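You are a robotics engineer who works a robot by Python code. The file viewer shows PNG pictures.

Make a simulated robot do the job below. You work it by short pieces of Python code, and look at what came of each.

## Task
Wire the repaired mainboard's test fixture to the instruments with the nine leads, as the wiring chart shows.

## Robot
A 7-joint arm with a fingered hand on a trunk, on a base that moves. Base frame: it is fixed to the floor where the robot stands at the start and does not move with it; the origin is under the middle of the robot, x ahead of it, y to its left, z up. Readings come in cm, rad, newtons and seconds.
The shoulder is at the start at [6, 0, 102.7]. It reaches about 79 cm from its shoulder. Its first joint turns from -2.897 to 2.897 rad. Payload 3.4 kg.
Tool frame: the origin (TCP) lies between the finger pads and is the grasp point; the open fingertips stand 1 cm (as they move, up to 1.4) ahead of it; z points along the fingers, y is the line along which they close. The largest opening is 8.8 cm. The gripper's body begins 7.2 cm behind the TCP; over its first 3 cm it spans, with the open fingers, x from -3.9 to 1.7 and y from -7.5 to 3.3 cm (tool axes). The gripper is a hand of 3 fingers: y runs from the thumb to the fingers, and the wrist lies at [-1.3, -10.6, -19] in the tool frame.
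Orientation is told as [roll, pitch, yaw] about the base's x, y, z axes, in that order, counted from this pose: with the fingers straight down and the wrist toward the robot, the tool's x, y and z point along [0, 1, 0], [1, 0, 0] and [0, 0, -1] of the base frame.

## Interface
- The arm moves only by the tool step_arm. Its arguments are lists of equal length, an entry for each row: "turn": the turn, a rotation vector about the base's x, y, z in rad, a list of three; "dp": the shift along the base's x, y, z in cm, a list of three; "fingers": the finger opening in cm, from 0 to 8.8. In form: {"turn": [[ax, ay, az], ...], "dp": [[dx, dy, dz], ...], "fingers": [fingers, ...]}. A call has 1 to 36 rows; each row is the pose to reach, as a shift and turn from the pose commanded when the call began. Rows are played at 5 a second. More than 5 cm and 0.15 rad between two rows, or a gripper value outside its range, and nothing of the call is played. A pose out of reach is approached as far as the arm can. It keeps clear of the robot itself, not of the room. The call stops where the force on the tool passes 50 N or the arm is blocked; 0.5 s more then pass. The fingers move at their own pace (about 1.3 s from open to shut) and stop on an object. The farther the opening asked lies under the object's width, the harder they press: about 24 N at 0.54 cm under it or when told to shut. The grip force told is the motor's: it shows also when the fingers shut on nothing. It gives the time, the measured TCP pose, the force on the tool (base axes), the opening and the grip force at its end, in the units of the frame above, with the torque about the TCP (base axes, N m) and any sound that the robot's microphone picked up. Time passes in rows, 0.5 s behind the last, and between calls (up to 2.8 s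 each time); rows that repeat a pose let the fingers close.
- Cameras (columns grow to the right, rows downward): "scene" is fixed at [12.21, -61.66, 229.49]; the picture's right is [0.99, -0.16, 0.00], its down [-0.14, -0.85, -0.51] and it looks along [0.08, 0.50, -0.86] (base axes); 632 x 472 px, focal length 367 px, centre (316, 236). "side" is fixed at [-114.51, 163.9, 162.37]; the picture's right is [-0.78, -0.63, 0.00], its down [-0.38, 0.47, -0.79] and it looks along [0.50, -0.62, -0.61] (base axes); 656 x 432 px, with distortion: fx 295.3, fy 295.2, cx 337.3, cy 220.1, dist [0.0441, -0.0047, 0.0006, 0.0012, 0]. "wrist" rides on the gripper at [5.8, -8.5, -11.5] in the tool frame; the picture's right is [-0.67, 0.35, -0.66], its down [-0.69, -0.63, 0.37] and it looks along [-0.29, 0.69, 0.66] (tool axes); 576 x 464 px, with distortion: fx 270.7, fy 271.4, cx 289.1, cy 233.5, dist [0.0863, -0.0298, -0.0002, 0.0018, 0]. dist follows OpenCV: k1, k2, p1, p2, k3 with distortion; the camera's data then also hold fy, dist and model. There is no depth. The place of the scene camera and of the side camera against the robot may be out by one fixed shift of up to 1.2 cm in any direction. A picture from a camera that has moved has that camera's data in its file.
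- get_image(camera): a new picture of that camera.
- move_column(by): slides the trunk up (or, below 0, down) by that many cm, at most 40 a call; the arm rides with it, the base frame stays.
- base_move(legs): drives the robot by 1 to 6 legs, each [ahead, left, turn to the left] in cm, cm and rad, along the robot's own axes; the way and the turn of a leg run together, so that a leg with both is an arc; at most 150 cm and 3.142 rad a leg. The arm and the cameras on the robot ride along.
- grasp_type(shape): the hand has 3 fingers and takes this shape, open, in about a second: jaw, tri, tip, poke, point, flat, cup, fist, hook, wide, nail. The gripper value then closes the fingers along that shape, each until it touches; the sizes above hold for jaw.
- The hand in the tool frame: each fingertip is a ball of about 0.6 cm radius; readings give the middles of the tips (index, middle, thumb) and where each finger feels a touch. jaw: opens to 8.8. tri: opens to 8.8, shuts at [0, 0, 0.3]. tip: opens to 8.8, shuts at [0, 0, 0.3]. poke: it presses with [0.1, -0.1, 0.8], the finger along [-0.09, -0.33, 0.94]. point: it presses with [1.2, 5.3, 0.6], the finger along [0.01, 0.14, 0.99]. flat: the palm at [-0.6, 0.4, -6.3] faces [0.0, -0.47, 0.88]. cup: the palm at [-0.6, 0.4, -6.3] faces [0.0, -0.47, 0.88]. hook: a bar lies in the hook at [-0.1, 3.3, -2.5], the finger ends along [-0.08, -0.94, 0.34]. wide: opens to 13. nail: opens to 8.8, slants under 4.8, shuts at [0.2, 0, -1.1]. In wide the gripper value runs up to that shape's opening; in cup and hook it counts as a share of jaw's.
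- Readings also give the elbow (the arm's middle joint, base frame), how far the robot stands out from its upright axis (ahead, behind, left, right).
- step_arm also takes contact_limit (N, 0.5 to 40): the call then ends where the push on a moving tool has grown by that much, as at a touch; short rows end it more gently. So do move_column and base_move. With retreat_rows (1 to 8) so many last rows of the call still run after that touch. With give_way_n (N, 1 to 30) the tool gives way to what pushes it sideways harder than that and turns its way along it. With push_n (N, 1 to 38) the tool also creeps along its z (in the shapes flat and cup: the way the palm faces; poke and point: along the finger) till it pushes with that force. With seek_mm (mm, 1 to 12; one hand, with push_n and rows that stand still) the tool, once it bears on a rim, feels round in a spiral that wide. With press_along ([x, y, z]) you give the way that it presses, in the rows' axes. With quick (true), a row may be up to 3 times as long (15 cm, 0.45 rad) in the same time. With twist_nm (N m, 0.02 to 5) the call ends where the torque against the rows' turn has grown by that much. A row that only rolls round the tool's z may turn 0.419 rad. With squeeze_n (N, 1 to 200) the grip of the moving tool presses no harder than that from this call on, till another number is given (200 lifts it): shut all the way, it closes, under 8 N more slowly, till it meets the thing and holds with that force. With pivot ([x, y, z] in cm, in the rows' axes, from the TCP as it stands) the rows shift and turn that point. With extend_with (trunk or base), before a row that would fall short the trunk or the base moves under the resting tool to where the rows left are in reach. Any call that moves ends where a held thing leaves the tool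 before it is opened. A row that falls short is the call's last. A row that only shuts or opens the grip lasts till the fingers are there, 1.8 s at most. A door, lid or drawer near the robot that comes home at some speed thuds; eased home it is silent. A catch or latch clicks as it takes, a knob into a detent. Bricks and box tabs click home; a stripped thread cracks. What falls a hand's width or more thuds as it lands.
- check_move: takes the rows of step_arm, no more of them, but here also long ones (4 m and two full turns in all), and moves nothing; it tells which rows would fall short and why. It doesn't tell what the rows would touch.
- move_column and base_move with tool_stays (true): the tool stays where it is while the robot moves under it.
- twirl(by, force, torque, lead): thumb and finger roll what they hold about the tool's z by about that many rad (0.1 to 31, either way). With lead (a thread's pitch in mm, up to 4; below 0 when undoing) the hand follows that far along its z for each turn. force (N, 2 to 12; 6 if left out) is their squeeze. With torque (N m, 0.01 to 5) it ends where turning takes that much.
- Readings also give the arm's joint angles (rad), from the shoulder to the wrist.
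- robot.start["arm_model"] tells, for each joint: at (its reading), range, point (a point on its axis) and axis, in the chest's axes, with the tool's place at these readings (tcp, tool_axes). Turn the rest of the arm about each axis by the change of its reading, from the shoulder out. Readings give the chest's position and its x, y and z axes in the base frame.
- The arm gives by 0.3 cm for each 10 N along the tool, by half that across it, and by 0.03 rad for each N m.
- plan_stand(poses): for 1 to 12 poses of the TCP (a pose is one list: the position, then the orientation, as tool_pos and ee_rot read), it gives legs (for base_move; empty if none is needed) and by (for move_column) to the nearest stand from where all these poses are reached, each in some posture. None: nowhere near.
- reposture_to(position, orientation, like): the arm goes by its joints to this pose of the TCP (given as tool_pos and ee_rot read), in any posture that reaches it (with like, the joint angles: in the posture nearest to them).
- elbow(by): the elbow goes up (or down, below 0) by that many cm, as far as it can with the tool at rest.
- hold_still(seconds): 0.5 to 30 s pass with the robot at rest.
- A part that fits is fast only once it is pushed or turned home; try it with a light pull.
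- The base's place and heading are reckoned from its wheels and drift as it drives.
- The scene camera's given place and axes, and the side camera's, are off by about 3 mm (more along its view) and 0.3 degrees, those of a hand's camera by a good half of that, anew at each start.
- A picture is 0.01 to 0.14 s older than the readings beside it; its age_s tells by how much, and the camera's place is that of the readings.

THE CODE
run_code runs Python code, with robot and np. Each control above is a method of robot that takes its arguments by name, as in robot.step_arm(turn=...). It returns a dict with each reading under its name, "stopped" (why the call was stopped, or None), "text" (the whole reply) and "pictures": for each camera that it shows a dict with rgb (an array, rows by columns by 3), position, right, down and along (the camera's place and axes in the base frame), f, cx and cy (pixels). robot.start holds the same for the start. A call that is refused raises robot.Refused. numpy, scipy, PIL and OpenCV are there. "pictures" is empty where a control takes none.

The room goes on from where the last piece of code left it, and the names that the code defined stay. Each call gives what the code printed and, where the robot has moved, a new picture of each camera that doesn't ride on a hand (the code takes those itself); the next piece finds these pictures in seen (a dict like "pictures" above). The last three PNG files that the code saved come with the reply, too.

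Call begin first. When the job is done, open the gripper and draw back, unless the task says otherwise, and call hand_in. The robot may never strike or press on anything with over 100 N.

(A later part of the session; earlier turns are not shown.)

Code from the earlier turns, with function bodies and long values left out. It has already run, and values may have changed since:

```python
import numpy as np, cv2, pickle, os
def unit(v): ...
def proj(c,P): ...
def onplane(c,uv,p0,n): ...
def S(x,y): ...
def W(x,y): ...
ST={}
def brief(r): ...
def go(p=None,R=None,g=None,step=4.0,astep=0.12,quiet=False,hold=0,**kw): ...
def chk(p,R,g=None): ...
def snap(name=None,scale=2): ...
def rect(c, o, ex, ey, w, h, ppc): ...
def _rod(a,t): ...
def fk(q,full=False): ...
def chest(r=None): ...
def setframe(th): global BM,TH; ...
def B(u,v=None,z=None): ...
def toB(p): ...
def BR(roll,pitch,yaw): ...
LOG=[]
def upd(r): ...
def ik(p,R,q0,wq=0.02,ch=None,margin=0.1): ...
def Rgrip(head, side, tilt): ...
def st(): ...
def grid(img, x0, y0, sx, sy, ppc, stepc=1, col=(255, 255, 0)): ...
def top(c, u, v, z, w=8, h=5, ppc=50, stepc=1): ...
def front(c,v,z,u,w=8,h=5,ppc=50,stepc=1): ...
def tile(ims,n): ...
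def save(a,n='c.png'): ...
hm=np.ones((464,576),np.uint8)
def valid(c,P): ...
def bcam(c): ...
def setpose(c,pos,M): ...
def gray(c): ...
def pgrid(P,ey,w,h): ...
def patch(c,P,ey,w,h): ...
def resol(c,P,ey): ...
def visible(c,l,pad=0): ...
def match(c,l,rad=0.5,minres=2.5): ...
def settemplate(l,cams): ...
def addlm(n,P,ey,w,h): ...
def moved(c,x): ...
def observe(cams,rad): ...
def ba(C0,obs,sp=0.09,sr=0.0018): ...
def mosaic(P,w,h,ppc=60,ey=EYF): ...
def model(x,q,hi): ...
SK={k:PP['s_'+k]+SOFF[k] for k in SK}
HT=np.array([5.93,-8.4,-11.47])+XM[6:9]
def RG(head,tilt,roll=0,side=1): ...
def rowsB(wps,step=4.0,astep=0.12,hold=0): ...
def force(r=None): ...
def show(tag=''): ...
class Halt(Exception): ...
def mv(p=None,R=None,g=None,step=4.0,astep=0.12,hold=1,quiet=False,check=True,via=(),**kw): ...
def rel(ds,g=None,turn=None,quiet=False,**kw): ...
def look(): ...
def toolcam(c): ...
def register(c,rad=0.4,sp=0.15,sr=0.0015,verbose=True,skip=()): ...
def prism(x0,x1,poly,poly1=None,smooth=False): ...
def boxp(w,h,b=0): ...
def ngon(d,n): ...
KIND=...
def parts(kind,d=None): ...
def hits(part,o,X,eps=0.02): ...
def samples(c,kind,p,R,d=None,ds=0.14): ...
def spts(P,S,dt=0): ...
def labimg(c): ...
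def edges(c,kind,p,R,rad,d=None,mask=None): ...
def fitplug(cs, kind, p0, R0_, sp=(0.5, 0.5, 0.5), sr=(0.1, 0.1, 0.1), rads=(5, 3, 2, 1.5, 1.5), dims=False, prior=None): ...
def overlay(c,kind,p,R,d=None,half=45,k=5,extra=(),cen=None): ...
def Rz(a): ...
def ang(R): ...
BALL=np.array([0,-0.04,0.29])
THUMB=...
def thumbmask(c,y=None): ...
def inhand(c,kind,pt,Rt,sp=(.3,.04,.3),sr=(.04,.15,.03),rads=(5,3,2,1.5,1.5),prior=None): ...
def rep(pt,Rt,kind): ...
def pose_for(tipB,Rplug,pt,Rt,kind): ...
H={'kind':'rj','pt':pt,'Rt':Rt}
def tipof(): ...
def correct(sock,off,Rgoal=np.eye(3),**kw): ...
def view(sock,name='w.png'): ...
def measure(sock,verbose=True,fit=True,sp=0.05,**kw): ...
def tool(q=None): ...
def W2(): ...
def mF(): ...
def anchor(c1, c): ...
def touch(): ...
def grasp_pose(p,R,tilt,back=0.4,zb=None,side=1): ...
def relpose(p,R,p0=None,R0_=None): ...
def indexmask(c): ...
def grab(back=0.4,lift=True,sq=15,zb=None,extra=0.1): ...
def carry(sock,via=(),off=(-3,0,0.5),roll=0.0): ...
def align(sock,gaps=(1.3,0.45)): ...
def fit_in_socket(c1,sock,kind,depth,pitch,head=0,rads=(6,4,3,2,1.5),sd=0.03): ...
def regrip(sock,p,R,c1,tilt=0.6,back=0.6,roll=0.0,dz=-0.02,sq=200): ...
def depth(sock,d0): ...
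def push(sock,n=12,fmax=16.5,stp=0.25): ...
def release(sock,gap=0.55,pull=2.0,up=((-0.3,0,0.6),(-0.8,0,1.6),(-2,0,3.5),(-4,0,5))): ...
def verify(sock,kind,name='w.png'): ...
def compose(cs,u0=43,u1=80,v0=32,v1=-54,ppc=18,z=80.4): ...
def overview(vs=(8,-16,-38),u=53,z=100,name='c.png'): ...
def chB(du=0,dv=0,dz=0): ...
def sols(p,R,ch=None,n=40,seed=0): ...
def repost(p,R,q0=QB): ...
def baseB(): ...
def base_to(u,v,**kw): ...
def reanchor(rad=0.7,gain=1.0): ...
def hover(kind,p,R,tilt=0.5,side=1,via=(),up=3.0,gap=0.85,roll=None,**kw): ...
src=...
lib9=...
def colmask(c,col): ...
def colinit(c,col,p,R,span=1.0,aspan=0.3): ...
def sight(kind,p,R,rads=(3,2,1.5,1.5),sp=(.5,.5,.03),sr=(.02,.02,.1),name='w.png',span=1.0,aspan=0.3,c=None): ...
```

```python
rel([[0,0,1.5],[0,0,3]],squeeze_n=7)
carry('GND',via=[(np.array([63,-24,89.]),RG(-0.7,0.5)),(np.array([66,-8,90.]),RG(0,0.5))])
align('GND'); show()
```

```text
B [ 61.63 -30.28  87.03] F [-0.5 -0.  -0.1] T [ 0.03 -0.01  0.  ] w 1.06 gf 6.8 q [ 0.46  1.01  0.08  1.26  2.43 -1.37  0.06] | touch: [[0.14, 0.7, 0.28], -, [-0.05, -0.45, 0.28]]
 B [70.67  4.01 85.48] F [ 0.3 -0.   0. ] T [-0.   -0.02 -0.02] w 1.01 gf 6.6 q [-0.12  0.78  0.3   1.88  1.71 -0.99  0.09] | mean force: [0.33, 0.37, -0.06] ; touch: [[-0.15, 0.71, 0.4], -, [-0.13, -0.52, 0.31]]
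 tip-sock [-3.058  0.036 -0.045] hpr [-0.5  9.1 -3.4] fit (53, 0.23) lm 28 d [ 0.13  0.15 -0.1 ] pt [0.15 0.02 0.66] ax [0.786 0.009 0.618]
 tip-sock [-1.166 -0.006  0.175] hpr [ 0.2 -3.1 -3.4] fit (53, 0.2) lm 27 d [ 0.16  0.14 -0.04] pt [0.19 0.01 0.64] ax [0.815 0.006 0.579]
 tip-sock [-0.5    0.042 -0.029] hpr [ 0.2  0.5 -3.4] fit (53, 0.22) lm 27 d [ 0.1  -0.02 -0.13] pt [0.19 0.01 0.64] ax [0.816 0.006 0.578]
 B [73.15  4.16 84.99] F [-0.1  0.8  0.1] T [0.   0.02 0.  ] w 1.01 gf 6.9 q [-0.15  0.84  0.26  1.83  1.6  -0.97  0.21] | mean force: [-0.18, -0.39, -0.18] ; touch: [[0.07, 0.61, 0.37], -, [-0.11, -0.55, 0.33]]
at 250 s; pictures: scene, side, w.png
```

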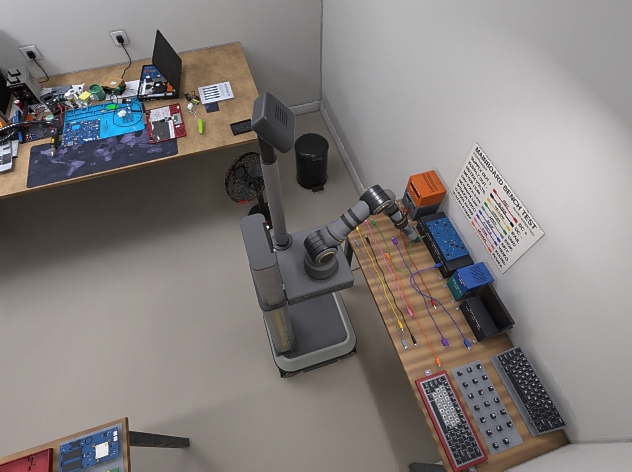

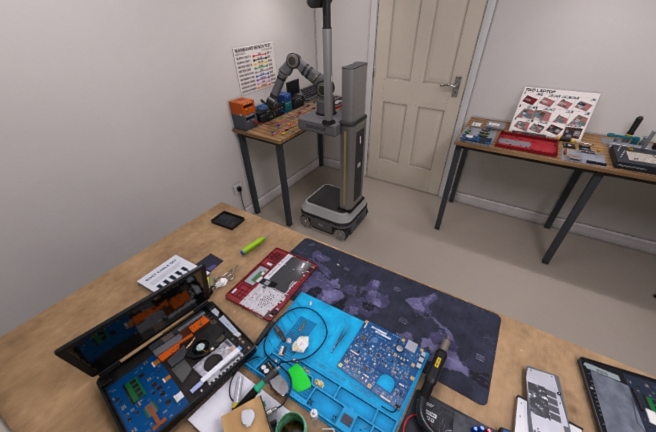

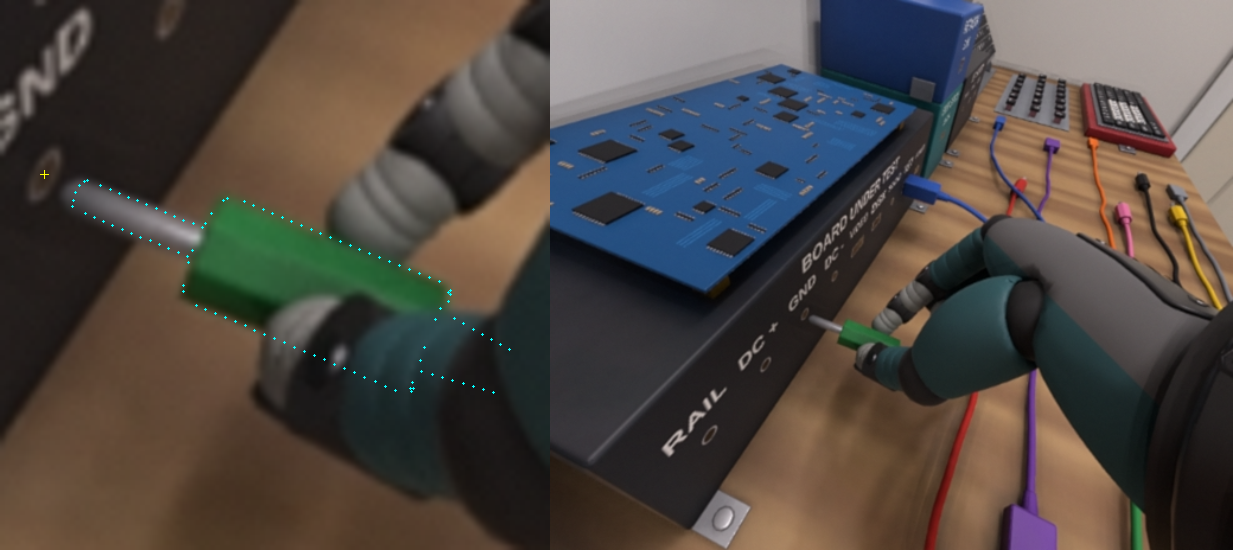

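```python
def enter(sock,lim=3.5,deep=0.75):
    e=SK[sock]-H['tip']; n=int(np.ceil((e[0]+deep)/0.14))
    r=rel([[0,e[1],e[2]]]+[[0.14*i,e[1],e[2]] for i in range(1,n+1)]+[[0.14*n,e[1],e[2]]],contact_limit=lim)
    measure(sock,sp=0.12,fit=False)
    d=depth(sock,(H['tip']-SK[sock])[0]-0.05); view(sock); return d
enter('GND')
```

```text
B [73.66  3.94 84.95] F [-3.  -0.3  0.1] T [-0.02  0.   -0.02] w 0.92 gf 7.3 q [-0.15  0.85  0.26  1.8   1.6  -0.97  0.19] | touch: [[-0.01, 0.7, 0.36], -, [-0.13, -0.61, 0.25]] ; stopped in row 8: the force on the tool changed by as much as was asked; the commanded pose now lies on the row's line, as far along as the tool got
 tip-sock [-0.003 -0.054 -0.061] hpr [ 0.1  0.5 -3.4] fit None lm 27 d [ 0.09  0.1  -0.12] pt [0.19 0.01 0.64] ax [0.816 0.006 0.578]
 depth -0.04 p [74.24  3.99 84.32] hpr [ 1.9 -2.3  0. ] (51, 0.1)
at 252 s; pictures: scene, side, w.png
```

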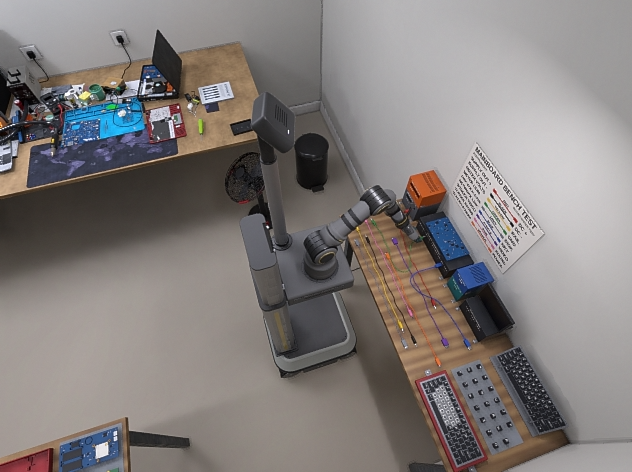

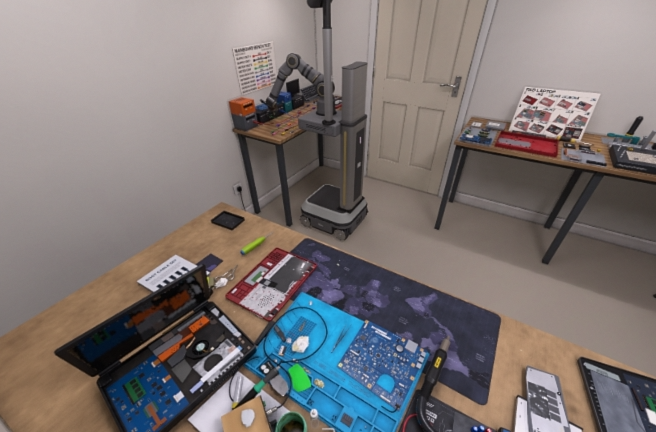

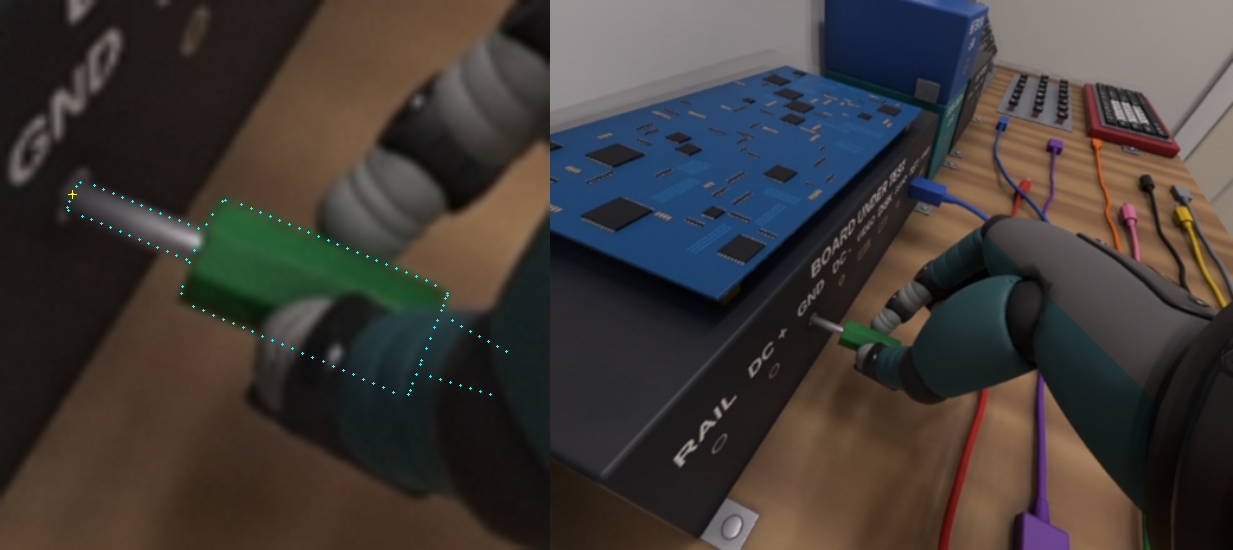

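```python
def peck(sock,dv,dz,lim=3.0,deep=0.7,back=0.3):
    rel([[-back/2,0,0],[-back,0,0],[-back,dv,dz],[-back,dv,dz]],quiet=True)
    n=int(np.ceil((back+deep)/0.12))
    r=rel([[0.12*i,0,0] for i in range(1,n+1)]+[[0.12*n,0,0]],contact_limit=lim)
    measure(sock,sp=0.12,fit=False)
    return (H['tip']-SK[sock])[0]
H['pt']=np.array([0.17,0.05,0.69]); H['Rt']=H['Rt']@np.eye(3)
a=unit([0.816,0.006,0.578]); y=unit(np.array([0,-1.,0])-a*(-a[1])); H['Rt']=np.array([a,y,np.cross(a,y)]).T
measure('GND',sp=0.12)
e=SK['GND']-H['tip']
peck('GND',e[1],e[2]); measure('GND',sp=0.12); view('GND')
```

```text
tip-sock [-0.034 -0.089 -0.132] hpr [0.2 0.3 0.1] fit (53, 0.11) lm 27 d [ 0.09  0.1  -0.12] pt [0.12 0.05 0.69] ax [0.818 0.006 0.576]
 B [73.62  4.06 84.98] F [-1.8  0.3 -1. ] T [ 0.01 -0.    0.02] w 0.91 gf 7.2 q [-0.15  0.85  0.26  1.81  1.6  -0.97  0.19] | touch: [[0.01, 0.73, 0.45], -, [0.02, -0.55, 0.37]] ; stopped in row 5: the force on the tool changed by as much as was asked; the commanded pose now lies on the row's line, as far along as the tool got
 tip-sock [-0.096  0.035  0.024] hpr [0.2 0.3 0. ] fit None lm 26 d [0.06 0.1  0.  ] pt [0.12 0.05 0.69] ax [0.818 0.006 0.576]
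 tip-sock [-0.036  0.036  0.128] hpr [ 0.2 -2.1  0. ] fit (54, 0.14) lm 26 d [0.06 0.1  0.  ] pt [0.16 0.05 0.74] ax [0.841 0.006 0.541]
at 254 s; pictures: scene, side, w.png
```

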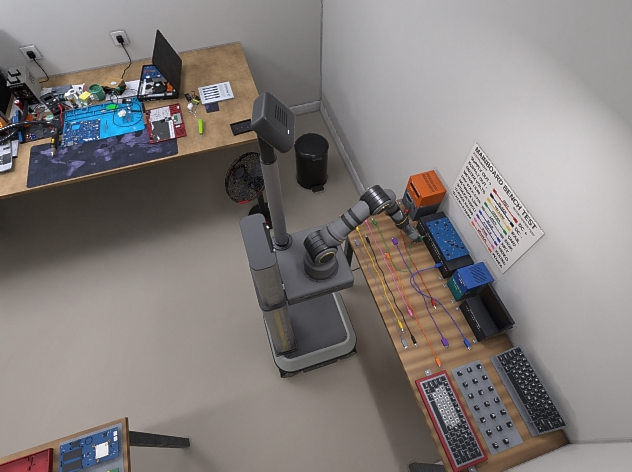

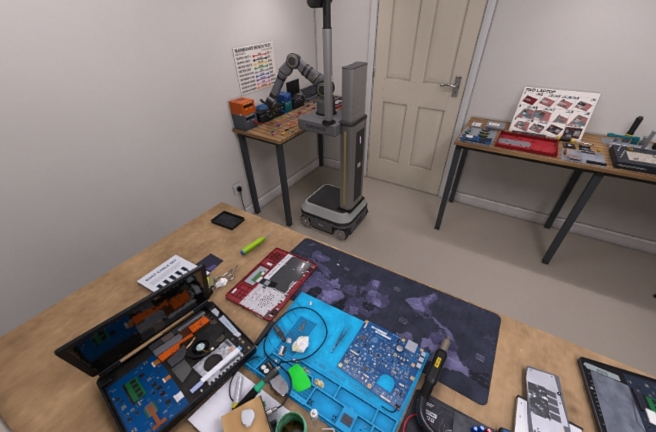

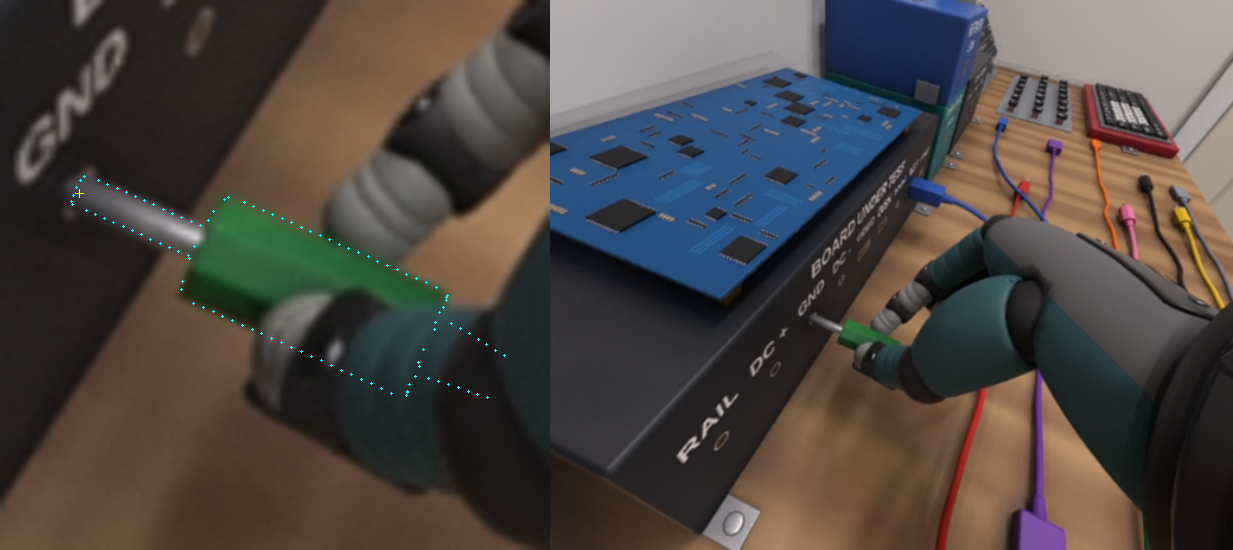

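```python
def fine(sock,off=(0,0),gap=0.25,tol=0.035,n=3):
    for i in range(n):
        measure(sock,sp=0.12)
        e=SK[sock]+[-gap,off[0],off[1]]-H['tip']
        if np.abs(e[1:]).max()<tol and abs(e[0])<0.15: break
        if e[0]<-0.1: rel([[e[0],0,0],e,e,e],quiet=True)
        else: rel([e,e,e],quiet=True)
    else: measure(sock,sp=0.12)
def tryin(sock,off=(0,0),lim=3.0,deep=0.7,**kw):
    if (H['tip']-SK[sock])[0]>-0.15: rel([[-0.15,0,0],[-0.3,0,0],[-0.3,0,0]],quiet=True)
    fine(sock,off,**kw)
    e=SK[sock]+[0,off[0],off[1]]-H['tip']; n=int(np.ceil((e[0]+deep)/0.12))
    r=rel([[0.12*i,e[1]*.7,e[2]*.7] for i in range(1,n+1)]+[[0.12*n,e[1]*.7,e[2]*.7]],contact_limit=lim)
    measure(sock,sp=0.12,fit=False); d=(H['tip']-SK[sock])[0]
    if d<0.15: measure(sock,sp=0.12)
    return d
rel([[0,0,0]],squeeze_n=10,quiet=True)
d=tryin('GND'); view('GND')
```

```text
tip-sock [-0.169  0.012  0.36 ] hpr [ 0.2 -8.   0.2] fit (53, 0.25) lm 27 d [ 0.13  0.23 -0.16] pt [0.22 0.05 0.84] ax [0.892 0.006 0.452]
 tip-sock [-0.314  0.019 -0.266] hpr [ 0.2 -4.5  0.2] fit (55, 0.17) lm 27 d [ 0.09  0.05 -0.14] pt [0.13 0.05 0.91] ax [0.863 0.006 0.506]
 tip-sock [-0.242  0.043 -0.101] hpr [ 0.2 -3.2  0.2] fit (56, 0.14) lm 26 d [ 0.03  0.07 -0.08] pt [0.11 0.05 0.91] ax [0.852 0.006 0.524]
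 tip-sock [-0.215 -0.02   0.003] hpr [ 0.2 -3.2  0.2] fit (56, 0.14) lm 27 d [ 0.11  0.2  -0.03] pt [0.11 0.05 0.91] ax [0.852 0.006 0.524]
 B [73.57  3.98 85.08] F [-1.5 -0.9 -0.2] T [ 0.    0.02 -0.03] w 0.54 gf 10.5 q [-0.15  0.85  0.26  1.81  1.6  -0.97  0.19] | touch: [[0.03, 0.62, 0.52], -, [-0.11, -0.53, 0.44]] ; stopped in row 6: the force on the tool changed by as much as was asked; the commanded pose now lies on the row's line, as far along as the tool got
 tip-sock [ 0.058 -0.07   0.023] hpr [ 0.2 -3.2  0.2] fit None lm 27 d [ 0.15  0.07 -0.09] pt [0.11 0.05 0.91] ax [0.852 0.006 0.524]
 tip-sock [-0.02  -0.069 -0.08 ] hpr [ 0.2 -1.4  0.2] fit (50, 0.19) lm 27 d [ 0.15  0.07 -0.09] pt [0.04 0.05 0.87] ax [0.835 0.006 0.551]
at 260 s; pictures: scene, side, w.png
```

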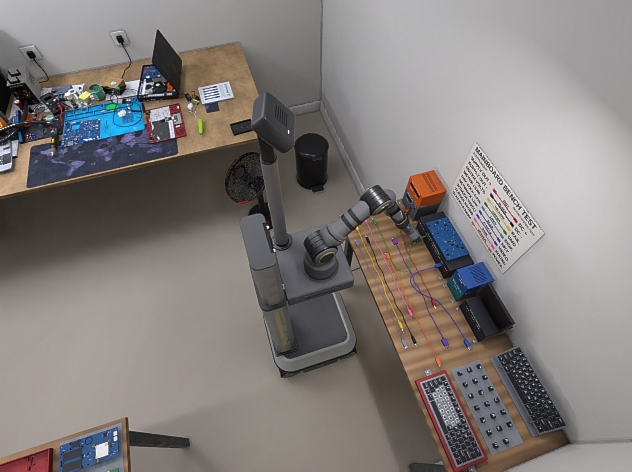

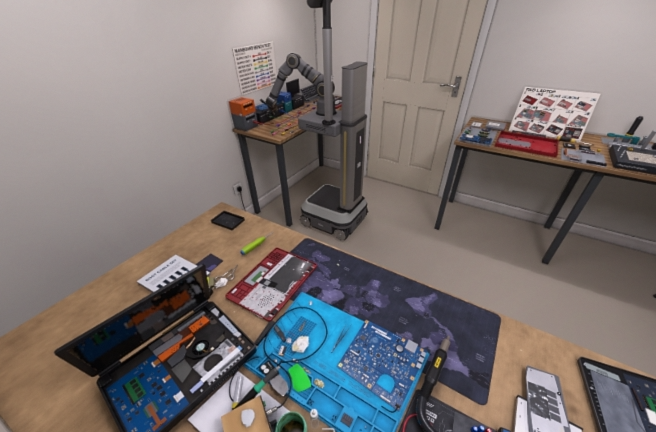

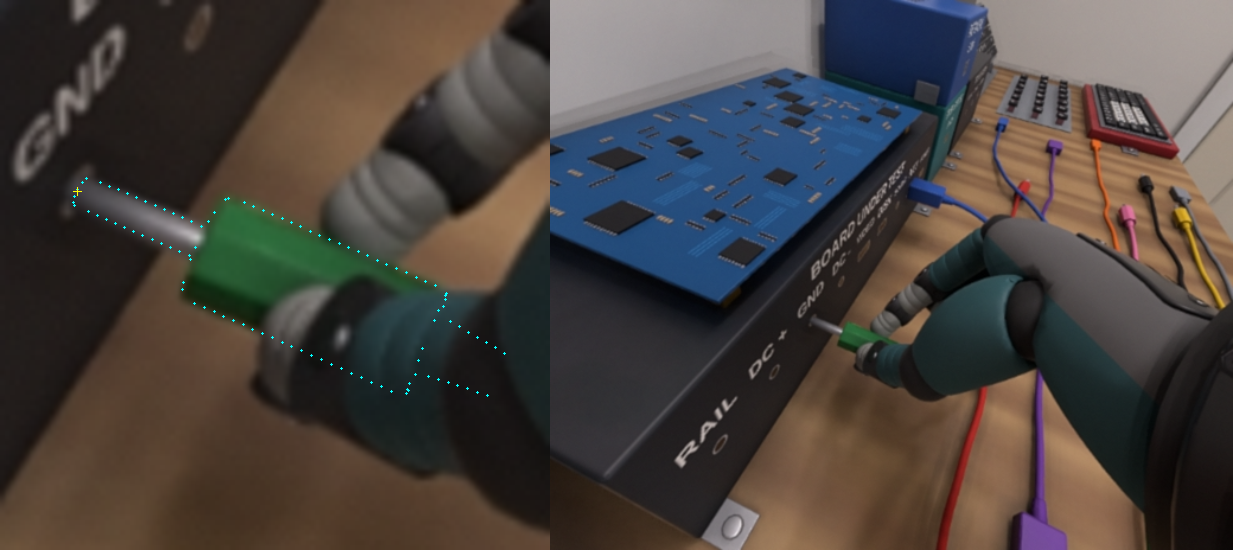

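```python
rel([[-0.4,0,0],[-1.2,0,-0.5],[-1.8,0,-1.8],[-1.8,0,-3.0]],squeeze_n=5)
rel([[0,0,-0.2*i] for i in range(1,7)],contact_limit=2)
c=look(); print(c['tips'])
rel([[0,0,0]]*3,g=2.2)
rel([[-0.3,0,1],[-1.6,0,3],[-1.6,0,3]])
sight('ban',[72.2,4,80.62],Rz(0),span=1.5,aspan=0.5)
```

```text
B [71.75  4.03 82.04] F [ 1.  -0.3 -0.8] T [-0.03 -0.01  0.  ] w 0.68 gf 5.8 q [-0.18  0.91  0.24  1.84  1.54 -0.97  0.31] | touch: [[0.02, 0.6, 0.42], -, [-0.11, -0.61, 0.56]]
 B [71.73  3.93 81.41] F [0.8 0.6 1.5] T [-0.   -0.02 -0.03] w 0.79 gf 4.6 q [-0.18  0.93  0.23  1.83  1.53 -0.96  0.33] | touch: [[-0.01, 0.63, 0.5], -, [0.03, -0.64, 0.35]] ; stopped in row 6: the force on the tool changed by as much as was asked; the commanded pose now lies on the row's line, as far along as the tool got
[[0.18, 1.05, 0.34], [-0.82, -0.21, -4.78], [0.11, -1.0, 0.14]]
 B [71.72  3.98 81.37] F [0.  0.8 0.5] T [-0.   -0.01  0.  ] w 2.24 gf 0.0 q [-0.18  0.93  0.23  1.83  1.53 -0.96  0.33] | mean force: [0.09, 0.02, 0.51]
 B [70.18  3.86 84.29] F [ 0.3 -0.1  0. ] T [ 0.03 -0.03  0.  ] w 2.24 gf 0.1 q [-0.18  0.81  0.25  1.95  1.56 -0.97  0.32] | 
 plug [72.68  3.98 80.62] hpr [43.3  0.1  0. ] (29, 0.66)
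at 266 s; pictures: scene, side, w.png
```

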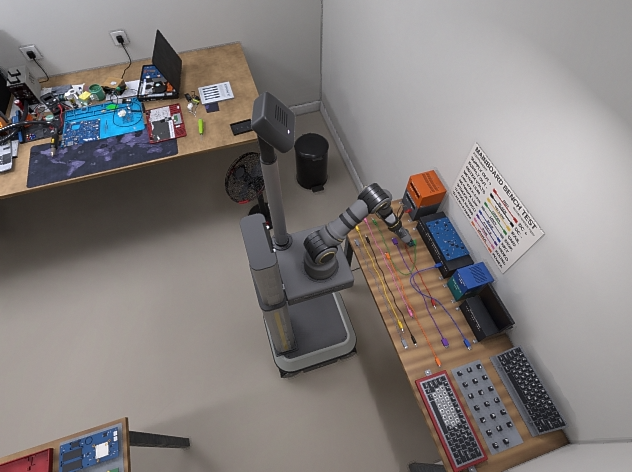

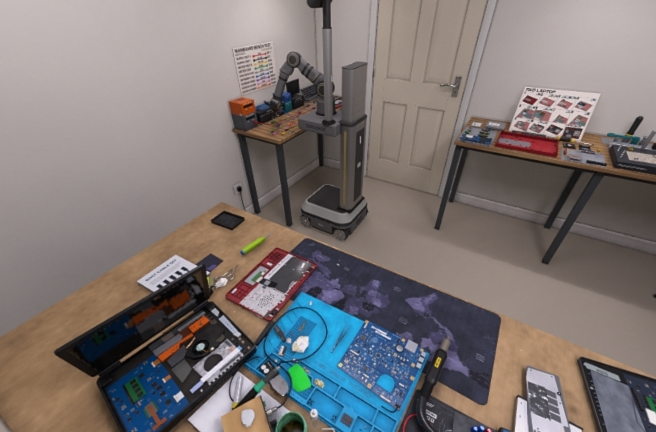

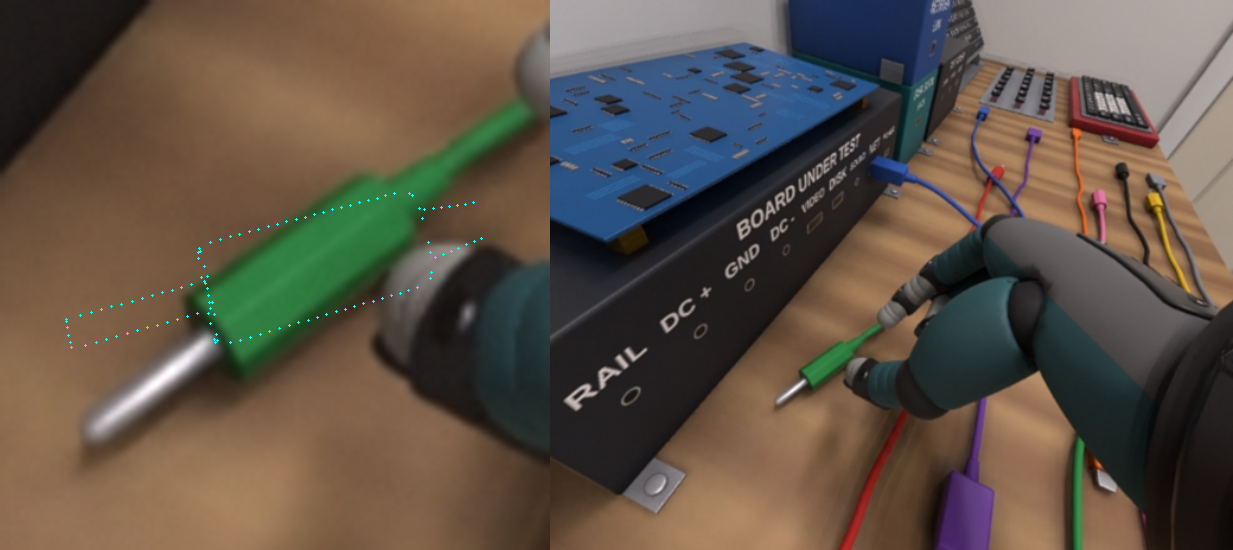

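```python
sight('ban',H['p'],Rz(1.15),name=None)
pG,RGn=H['p'].copy(),H['R'].copy()
mv([66,2,90],RG(0.9,0.45),quiet=True)
upd(robot.grasp_type(shape='nail'))
ims=[];NAILM=[]
for g in (3.0,2.2,1.2):
    r=rel([[0,0,0]]*5,g=g,quiet=True); print(g,r['gripper_width'],r['fingertips'])
    c=look(); NAILM.append(c); ims.append(grid(cv2.resize(c['rgb'][220:380,220:380],None,fx=3.5,fy=3.5,interpolation=cv2.INTER_CUBIC),220,220,1,1,3.5,20))
save(tile(ims,3)); save(compose([c]),'w.png')
```

```text
plug [72.76  3.96 80.62] hpr [65. -0.  0.] (79, 0.41)
3.0 3.03 [[0.02, 2.17, -1.11], [-0.69, -0.24, -4.01], [0.16, -2.08, -1.14]]
2.2 2.23 [[0.21, 1.72, -0.97], [-0.69, -0.24, -4.01], [0.09, -1.66, -1.25]]
1.2 1.21 [[0.2, 1.13, -1.11], [-0.68, -0.33, -3.97], [0.22, -1.21, -1.09]]
at 275 s; pictures: scene, side, c.png, w.png
```

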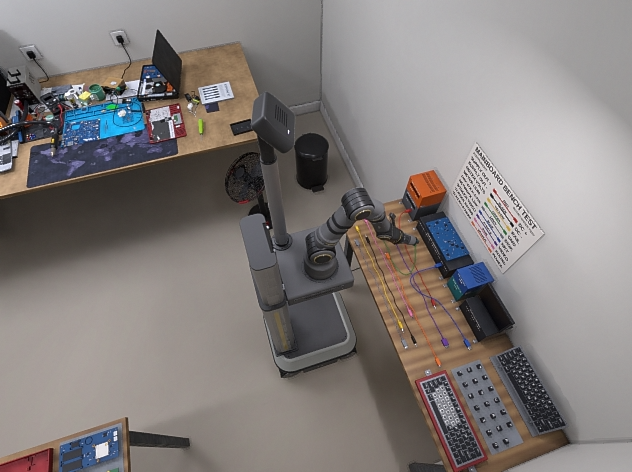

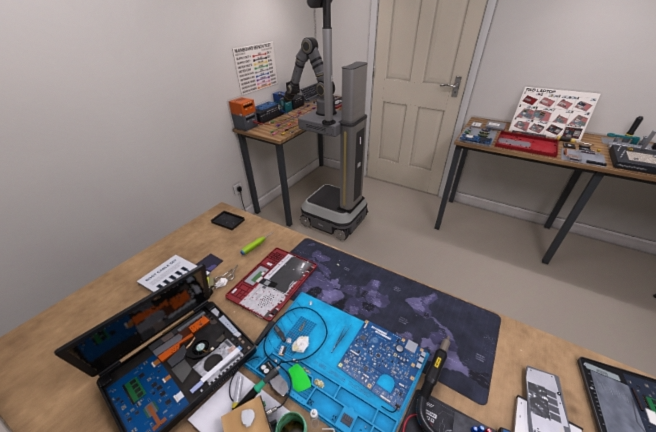

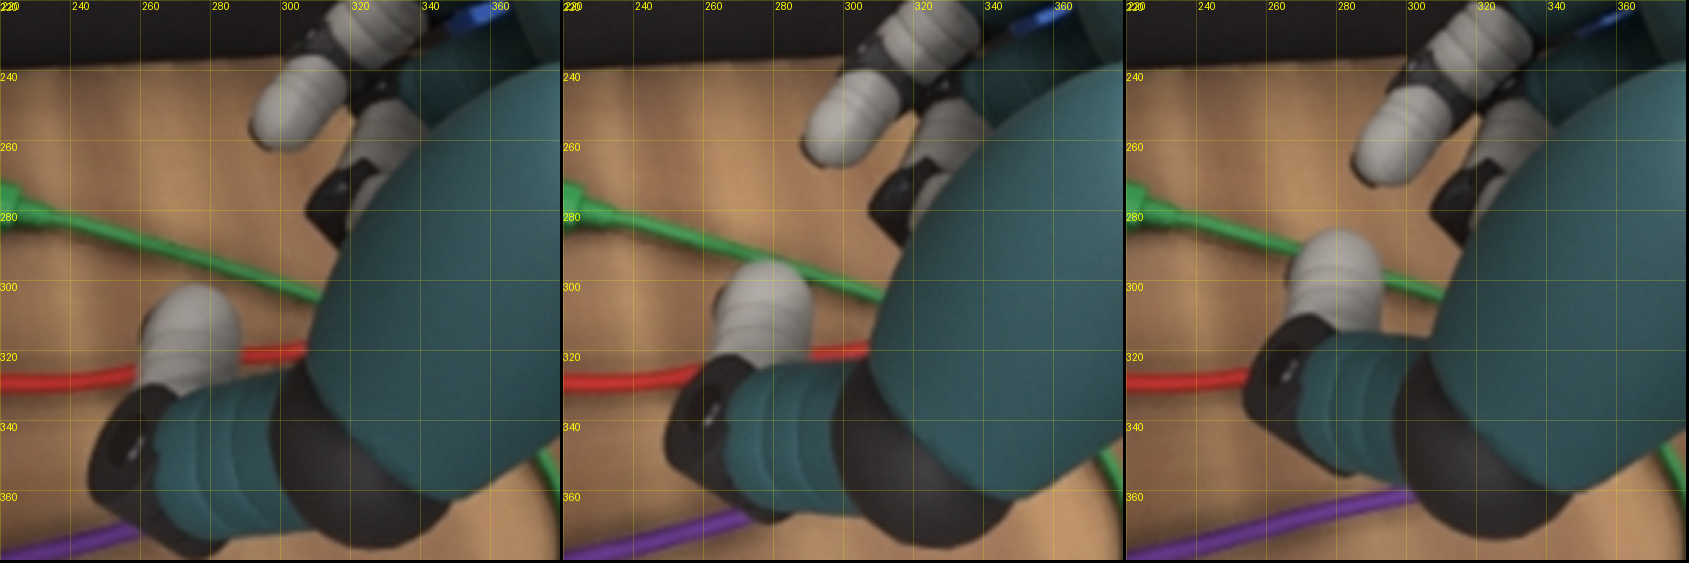

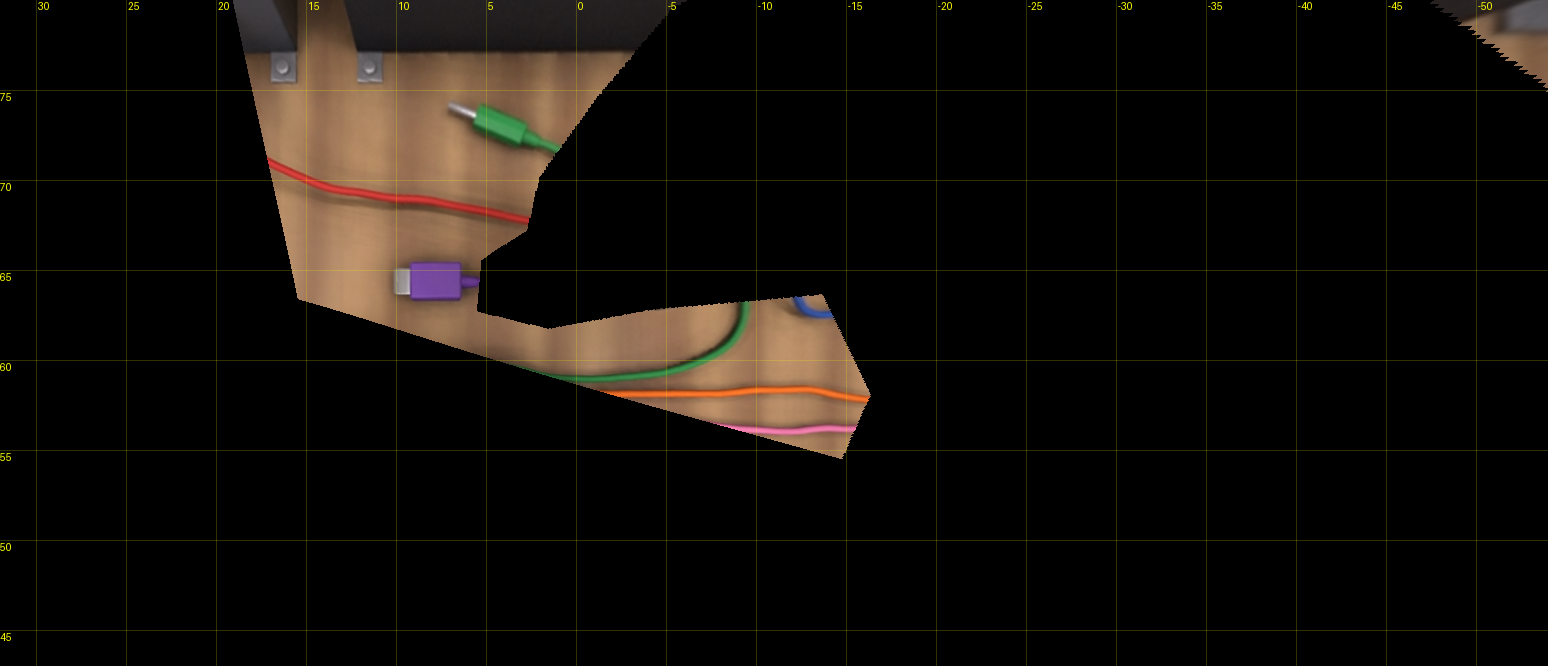

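```python
tc=toolcam(NAILM[-1])
for nm,uv in (('nail thumb tip',(280,299)),('nail thumb IP',(273,332)),('nail thumb MP',(325,340)),('nail idx tip',(296,262)),('nail idx DIP',(308,245)),('nail idx PIP',(335,222)),('tip idx tip',(284,271.6)),('tip idx DIP',(302,250)),('tip idx PIP',(329,228)),('tip thumb IP',(275,314)),('tip thumb MP',(311,320))):
    print(nm,onplane(tc,uv,[0.15,0,0],[1,0,0]).round(2))
SHP={'tip':dict(ball=np.array([0,-0.04,0.29]),poly=THUMB,ty=-1.3,tz=0.27,tx=0),
 'nail':dict(ball=np.array([0.17,0,-1.12]),poly=np.array([(251,330),(256,315),(264,308),(264,294),(270,285),(281,282),(291,286),(296,298),(296,311),(304,312),(308,295),(318,275),(340,255),(380,234),(576,230),(576,464),(330,464),(300,364),(275,356),(252,342)],float),ty=-1.2,tz=-1.12,tx=0.17)}
def shape(s):
    global BALL
    if ST['r']['shape']!=s: upd(robot.grasp_type(shape=s)); ST['g']=8.8
    BALL=SHP[s]['ball']
def thumbmask(c,y=None):
    S_=SHP[ST['r']['shape']]; tc=toolcam(c); y=c['tips'][2][1] if y is None else y
    sh=proj(tc,[S_['tx'],y,S_['tz']])-proj(tc,[S_['tx'],S_['ty'],S_['tz']]); m=np.ones((464,576),np.uint8)
    cv2.fillPoly(m,[np.round(S_['poly']+sh).astype(np.int32)],0); return m
def indexmask(c):
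    S_=SHP[ST['r']['shape']]; tc=toolcam(c); y=c['tips'][0][1]; m=np.ones((464,576),np.uint8)
    a=proj(tc,[S_['tx'],y,S_['tz']]); pts=[a,a+[18,-22],a+[44,-44],a+[80,-60]]
    cv2.polylines(m,[np.round(pts).astype(np.int32)],False,0,28); return m
shape('nail')
hover('ban',pG,RGn,tilt=0.5,roll=0)
```

```text
nail thumb tip [ 0.15 -1.14 -0.96]
nail thumb IP [ 0.15 -3.07 -1.61]
nail thumb MP [ 0.15 -3.85 -4.89]
nail idx tip [ 0.15  1.53 -0.84]
nail idx DIP [ 0.15  2.77 -1.29]
nail idx PIP [ 0.15  3.88 -3.03]
tip idx tip [ 0.15  1.09 -0.02]
tip idx DIP [ 0.15  2.53 -0.88]
tip idx PIP [ 0.15  3.53 -2.69]
tip thumb IP [ 0.15 -2.06 -1.12]
tip thumb MP [ 0.15 -2.9  -3.85]
 B [71.98  2.56 82.64] F [ 0.8  0.3 -0.3] T [-0.01  0.    0.01] w 1.98 gf 0.1 q [ 0.38  0.78  0.32  2.07 -0.07 -0.44  0.44] | mean force: [0.95, 0.27, -0.32]
 plug [72.76  4.33 80.62] hpr [66.1  0.1  0.1] (69, 0.16)
at 277 s; pictures: scene, side, w.png
```

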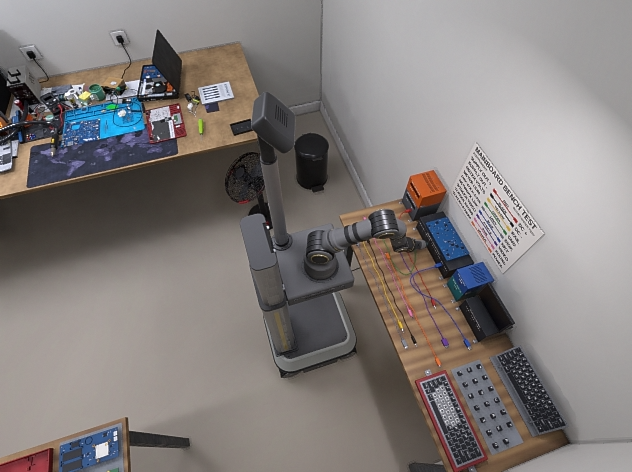

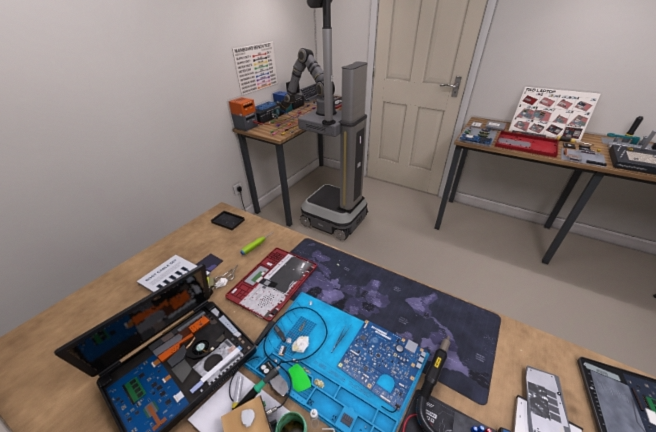

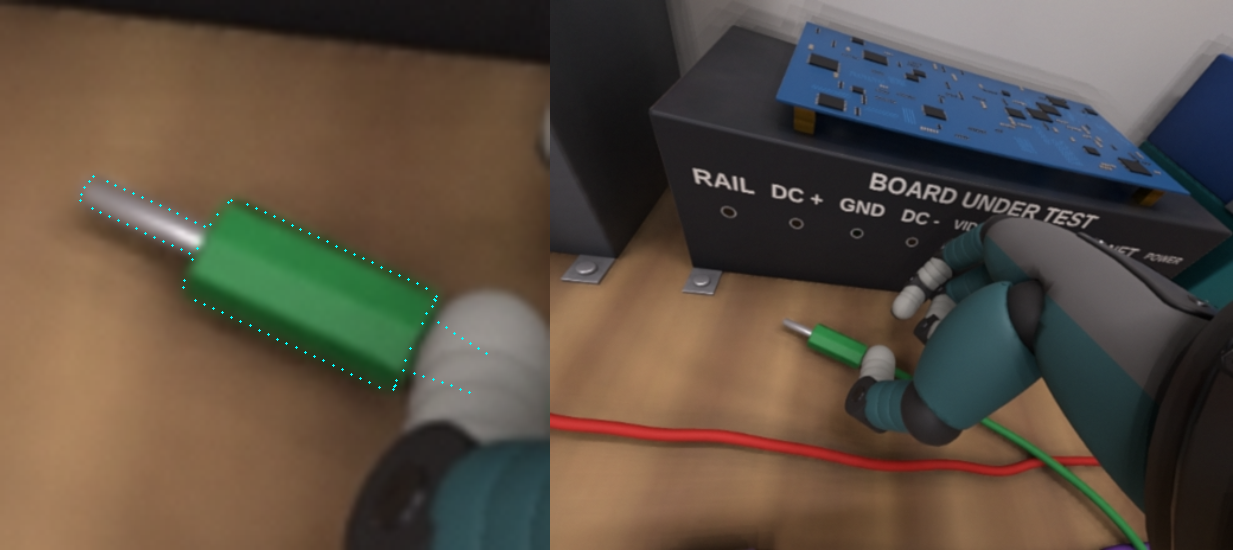

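```python
grab(sq=12,lim=3,extra=0.15); print(ST['r']['fingertips'])
```

```text
B [72.77  4.27 79.77] F [ 0.5 -0.4  1.8] T [-0.04 -0.   -0.01] w 2.1 gf 0.0 q [ 0.32  0.9   0.3   1.99 -0.05 -0.48  0.42] | touch: [-, [-0.91, 0.11, -2.08], [-0.18, -1.81, -0.51]] ; stopped in row 10: the force on the tool changed by as much as was asked; the commanded pose now lies on the row's line, as far along as the tool got
 B [72.78  4.28 79.75] F [0.1 0.2 0.3] T [0.01 0.03 0.  ] w 0.79 gf 5.2 q [ 0.32  0.9   0.3   1.99 -0.05 -0.48  0.42] | mean force: [0.03, -0.01, 1.26] ; touch: [[0.25, 0.49, -0.98], -, [0.22, -0.8, -1.13]]
 in tool [ 0.464 -0.025 -0.748] axis [ 0.873 -0.042  0.486] | bench tip [73.885  7.151 80.604] head/pitch/roll deg [68.4  0.5 -0.1]
(63, 0.19)
 B [72.77  4.34 82.62] F [-0.5 -0.4  0.1] T [-0.02  0.02 -0.01] w 0.82 gf 5.6 q [ 0.33  0.8   0.32  2.04 -0.03 -0.43  0.43] | mean force: [0.0, 0.04, 0.21] ; touch: [[0.33, 0.45, -0.96], -, [0.24, -0.83, -1.18]]
 in tool [ 0.471 -0.032 -0.742] axis [ 0.881 -0.043  0.471] | bench tip [73.868  7.226 83.523] head/pitch/roll deg [68.5 -0.5 -0.5]
(60, 0.16)
[[0.27, 0.92, -1.05], [-0.69, -0.32, -4.71], [0.15, -1.25, -1.18]]
at 284 s; pictures: scene, side, w.png
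```

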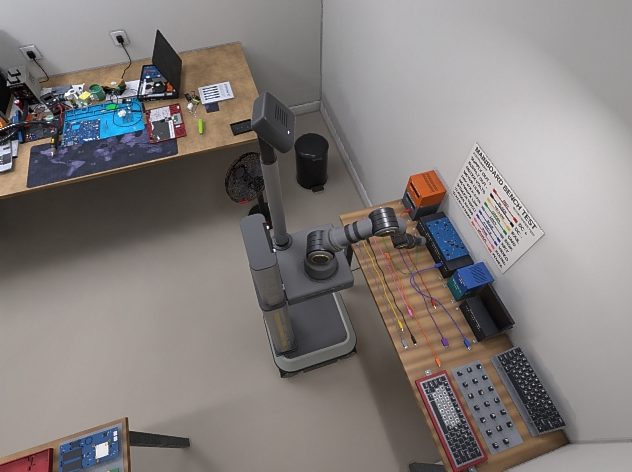

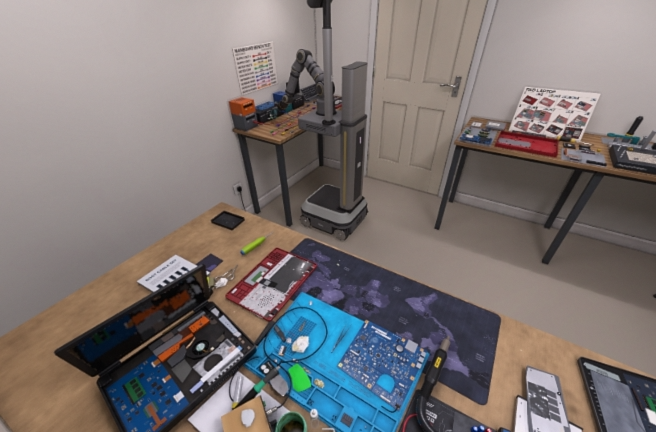

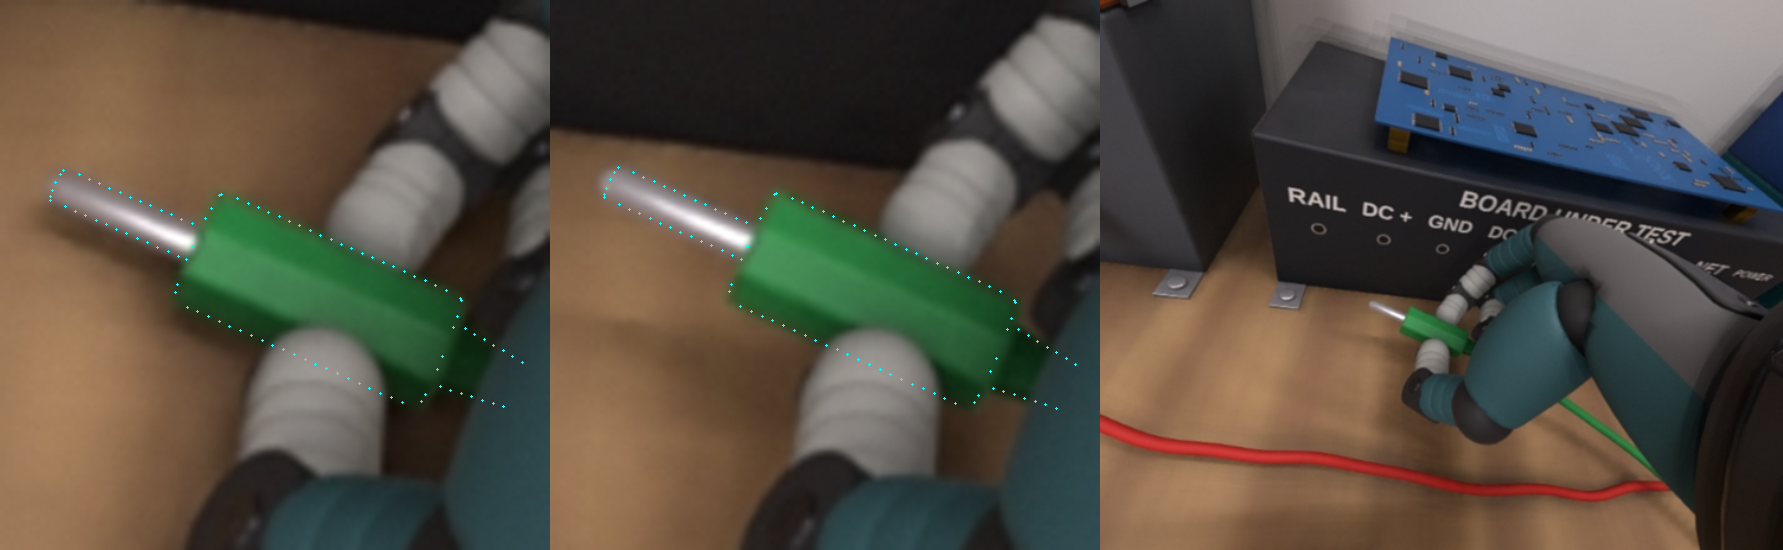

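```python
def ytouch(n=6):
    ys=[]
    for l in LOG[::-1]:
        t=l.get('touch')
        if not t or t[0] is None or t[2] is None or l['gripper_force']<2: break
        ys.append(((t[0][1]+t[2][1])/2,(t[0][0]-t[2][0])/(t[0][1]-t[2][1])))
        if len(ys)>=n: break
    return (np.mean(ys,0),len(ys)) if ys else (None,0)
def measure(sock,verbose=True,fit=True,sp=0.12,yawsd=0.004,**kw):
    c=look(); q=None
    if fit:
        y,ny=ytouch()
        if ny:
            # slide the guess along the line of sight until the pinch point is midway between the touches
            pp=H['pt']-H['Rt'][:,0]*0.4; k=(y[0]-HT[1])/(pp[1]-HT[1]); H['pt']=HT+(H['pt']-HT)*k
        kw.setdefault('sp',(.2,.01,.1)); kw.setdefault('sr',(.01,.1,yawsd))
        H['pt'],H['Rt'],q=inhand(c,H['kind'],H['pt'],H['Rt'],**kw)
    c1,x,n=register(c,verbose=False,sp=sp,sr=0.001)
    tip=c1['TP']+c1['TR']@tipof(); Rp=c1['TR']@H['Rt']; H['c']=c1; H['tip']=tip; H['Rp']=Rp; H['d']=x[:3]
    if verbose: print(' tip-sock',(tip-SK[sock]).round(3),'hpr',np.degrees(ang(Rp)).round(1),'fit',q,'lm',n,'d',H['d'].round(2),'pt',H['pt'].round(2),'ax',H['Rt'][:,0].round(3),'w',ST['r']['gripper_width'],'gf',ST['r']['gripper_force'])
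    return c1
def freefit():
    c=H['c']; pt,Rt,q=inhand(c,H['kind'],H['pt'],H['Rt'],sp=(.2,.01,.1),sr=(.05,.15,.15),rads=(2,1.5,1.5)); print('  free fit ax',Rt[:,0].round(3),'pt',pt.round(2),q,'touch',ytouch())
rel([[0,0,0]]*3,squeeze_n=30); measure('GND'); freefit()
carry('GND',via=[(np.array([69.5,5,84.5]),RG(0.6,0.5))]); measure('GND'); freefit()
align('GND'); freefit()
```

```text
B [72.78  4.34 82.63] F [ 0.4  0.2 -0.6] T [ 0.01 -0.02  0.  ] w 0.83 gf 11.0 q [ 0.33  0.8   0.32  2.04 -0.03 -0.43  0.43] | mean force: [-0.08, -0.07, -0.27] ; touch: [[0.32, 0.49, -1.12], -, [0.3, -0.81, -1.33]]
 tip-sock [-3.364  3.232 -0.503] hpr [68.6 -4.6 -0.4] fit (71, 0.14) lm 18 d [ 0.2   0.03 -0.09] pt [ 0.62 -0.19 -0.98] ax [ 0.912 -0.043  0.407] w 0.83 gf 11.0
  free fit ax [ 0.904 -0.028  0.427] pt [ 0.61 -0.18 -0.99] (66, 0.14) touch (array([-0.168,  0.036]), 3)
 B [71.02  3.94 83.73] F [ 0.2 -0.4 -0.7] T [-0.05 -0.    0.02] w 0.76 gf 10.6 q [-0.18  0.85  0.22  1.76  1.87 -0.98 -0.06] | mean force: [0.2, -0.4, 0.11] ; touch: [[0.31, 0.44, -1.1], -, [0.35, -0.82, -1.19]]
 tip-sock [-2.873  0.078  0.392] hpr [ 0.   0.1 -0.2] fit (74, 0.25) lm 25 d [ 0.2   0.04 -0.03] pt [ 0.63 -0.19 -0.97] ax [ 0.911 -0.043  0.41 ] w 0.76 gf 10.6
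  free fit ax [ 0.92  -0.066  0.386] pt [ 0.64 -0.19 -0.97] (82, 0.18) touch (array([-0.174,  0.019]), 4)
 tip-sock [-2.872  0.077  0.393] hpr [ 0.   0.1 -0.1] fit (74, 0.23) lm 25 d [ 0.2   0.04 -0.03] pt [ 0.63 -0.19 -0.97] ax [ 0.911 -0.043  0.41 ] w 0.76 gf 10.6
 tip-sock [-1.255 -0.061  0.07 ] hpr [ 0.1  0.2 -0.1] fit (74, 0.27) lm 22 d [ 0.11  0.11 -0.11] pt [ 0.63 -0.19 -0.96] ax [ 0.911 -0.044  0.41 ] w 0.76 gf 10.7
 tip-sock [-0.455 -0.024  0.01 ] hpr [ 0.1  0.  -0. ] fit (73, 0.22) lm 20 d [0.2  0.02 0.04] pt [ 0.63 -0.18 -0.96] ax [ 0.912 -0.044  0.408] w 0.76 gf 10.9
  free fit ax [ 0.92  -0.066  0.387] pt [ 0.64 -0.18 -0.96] (80, 0.23) touch (array([-0.167,  0.023]), 6)
at 290 s; pictures: scene, side, w.png
```

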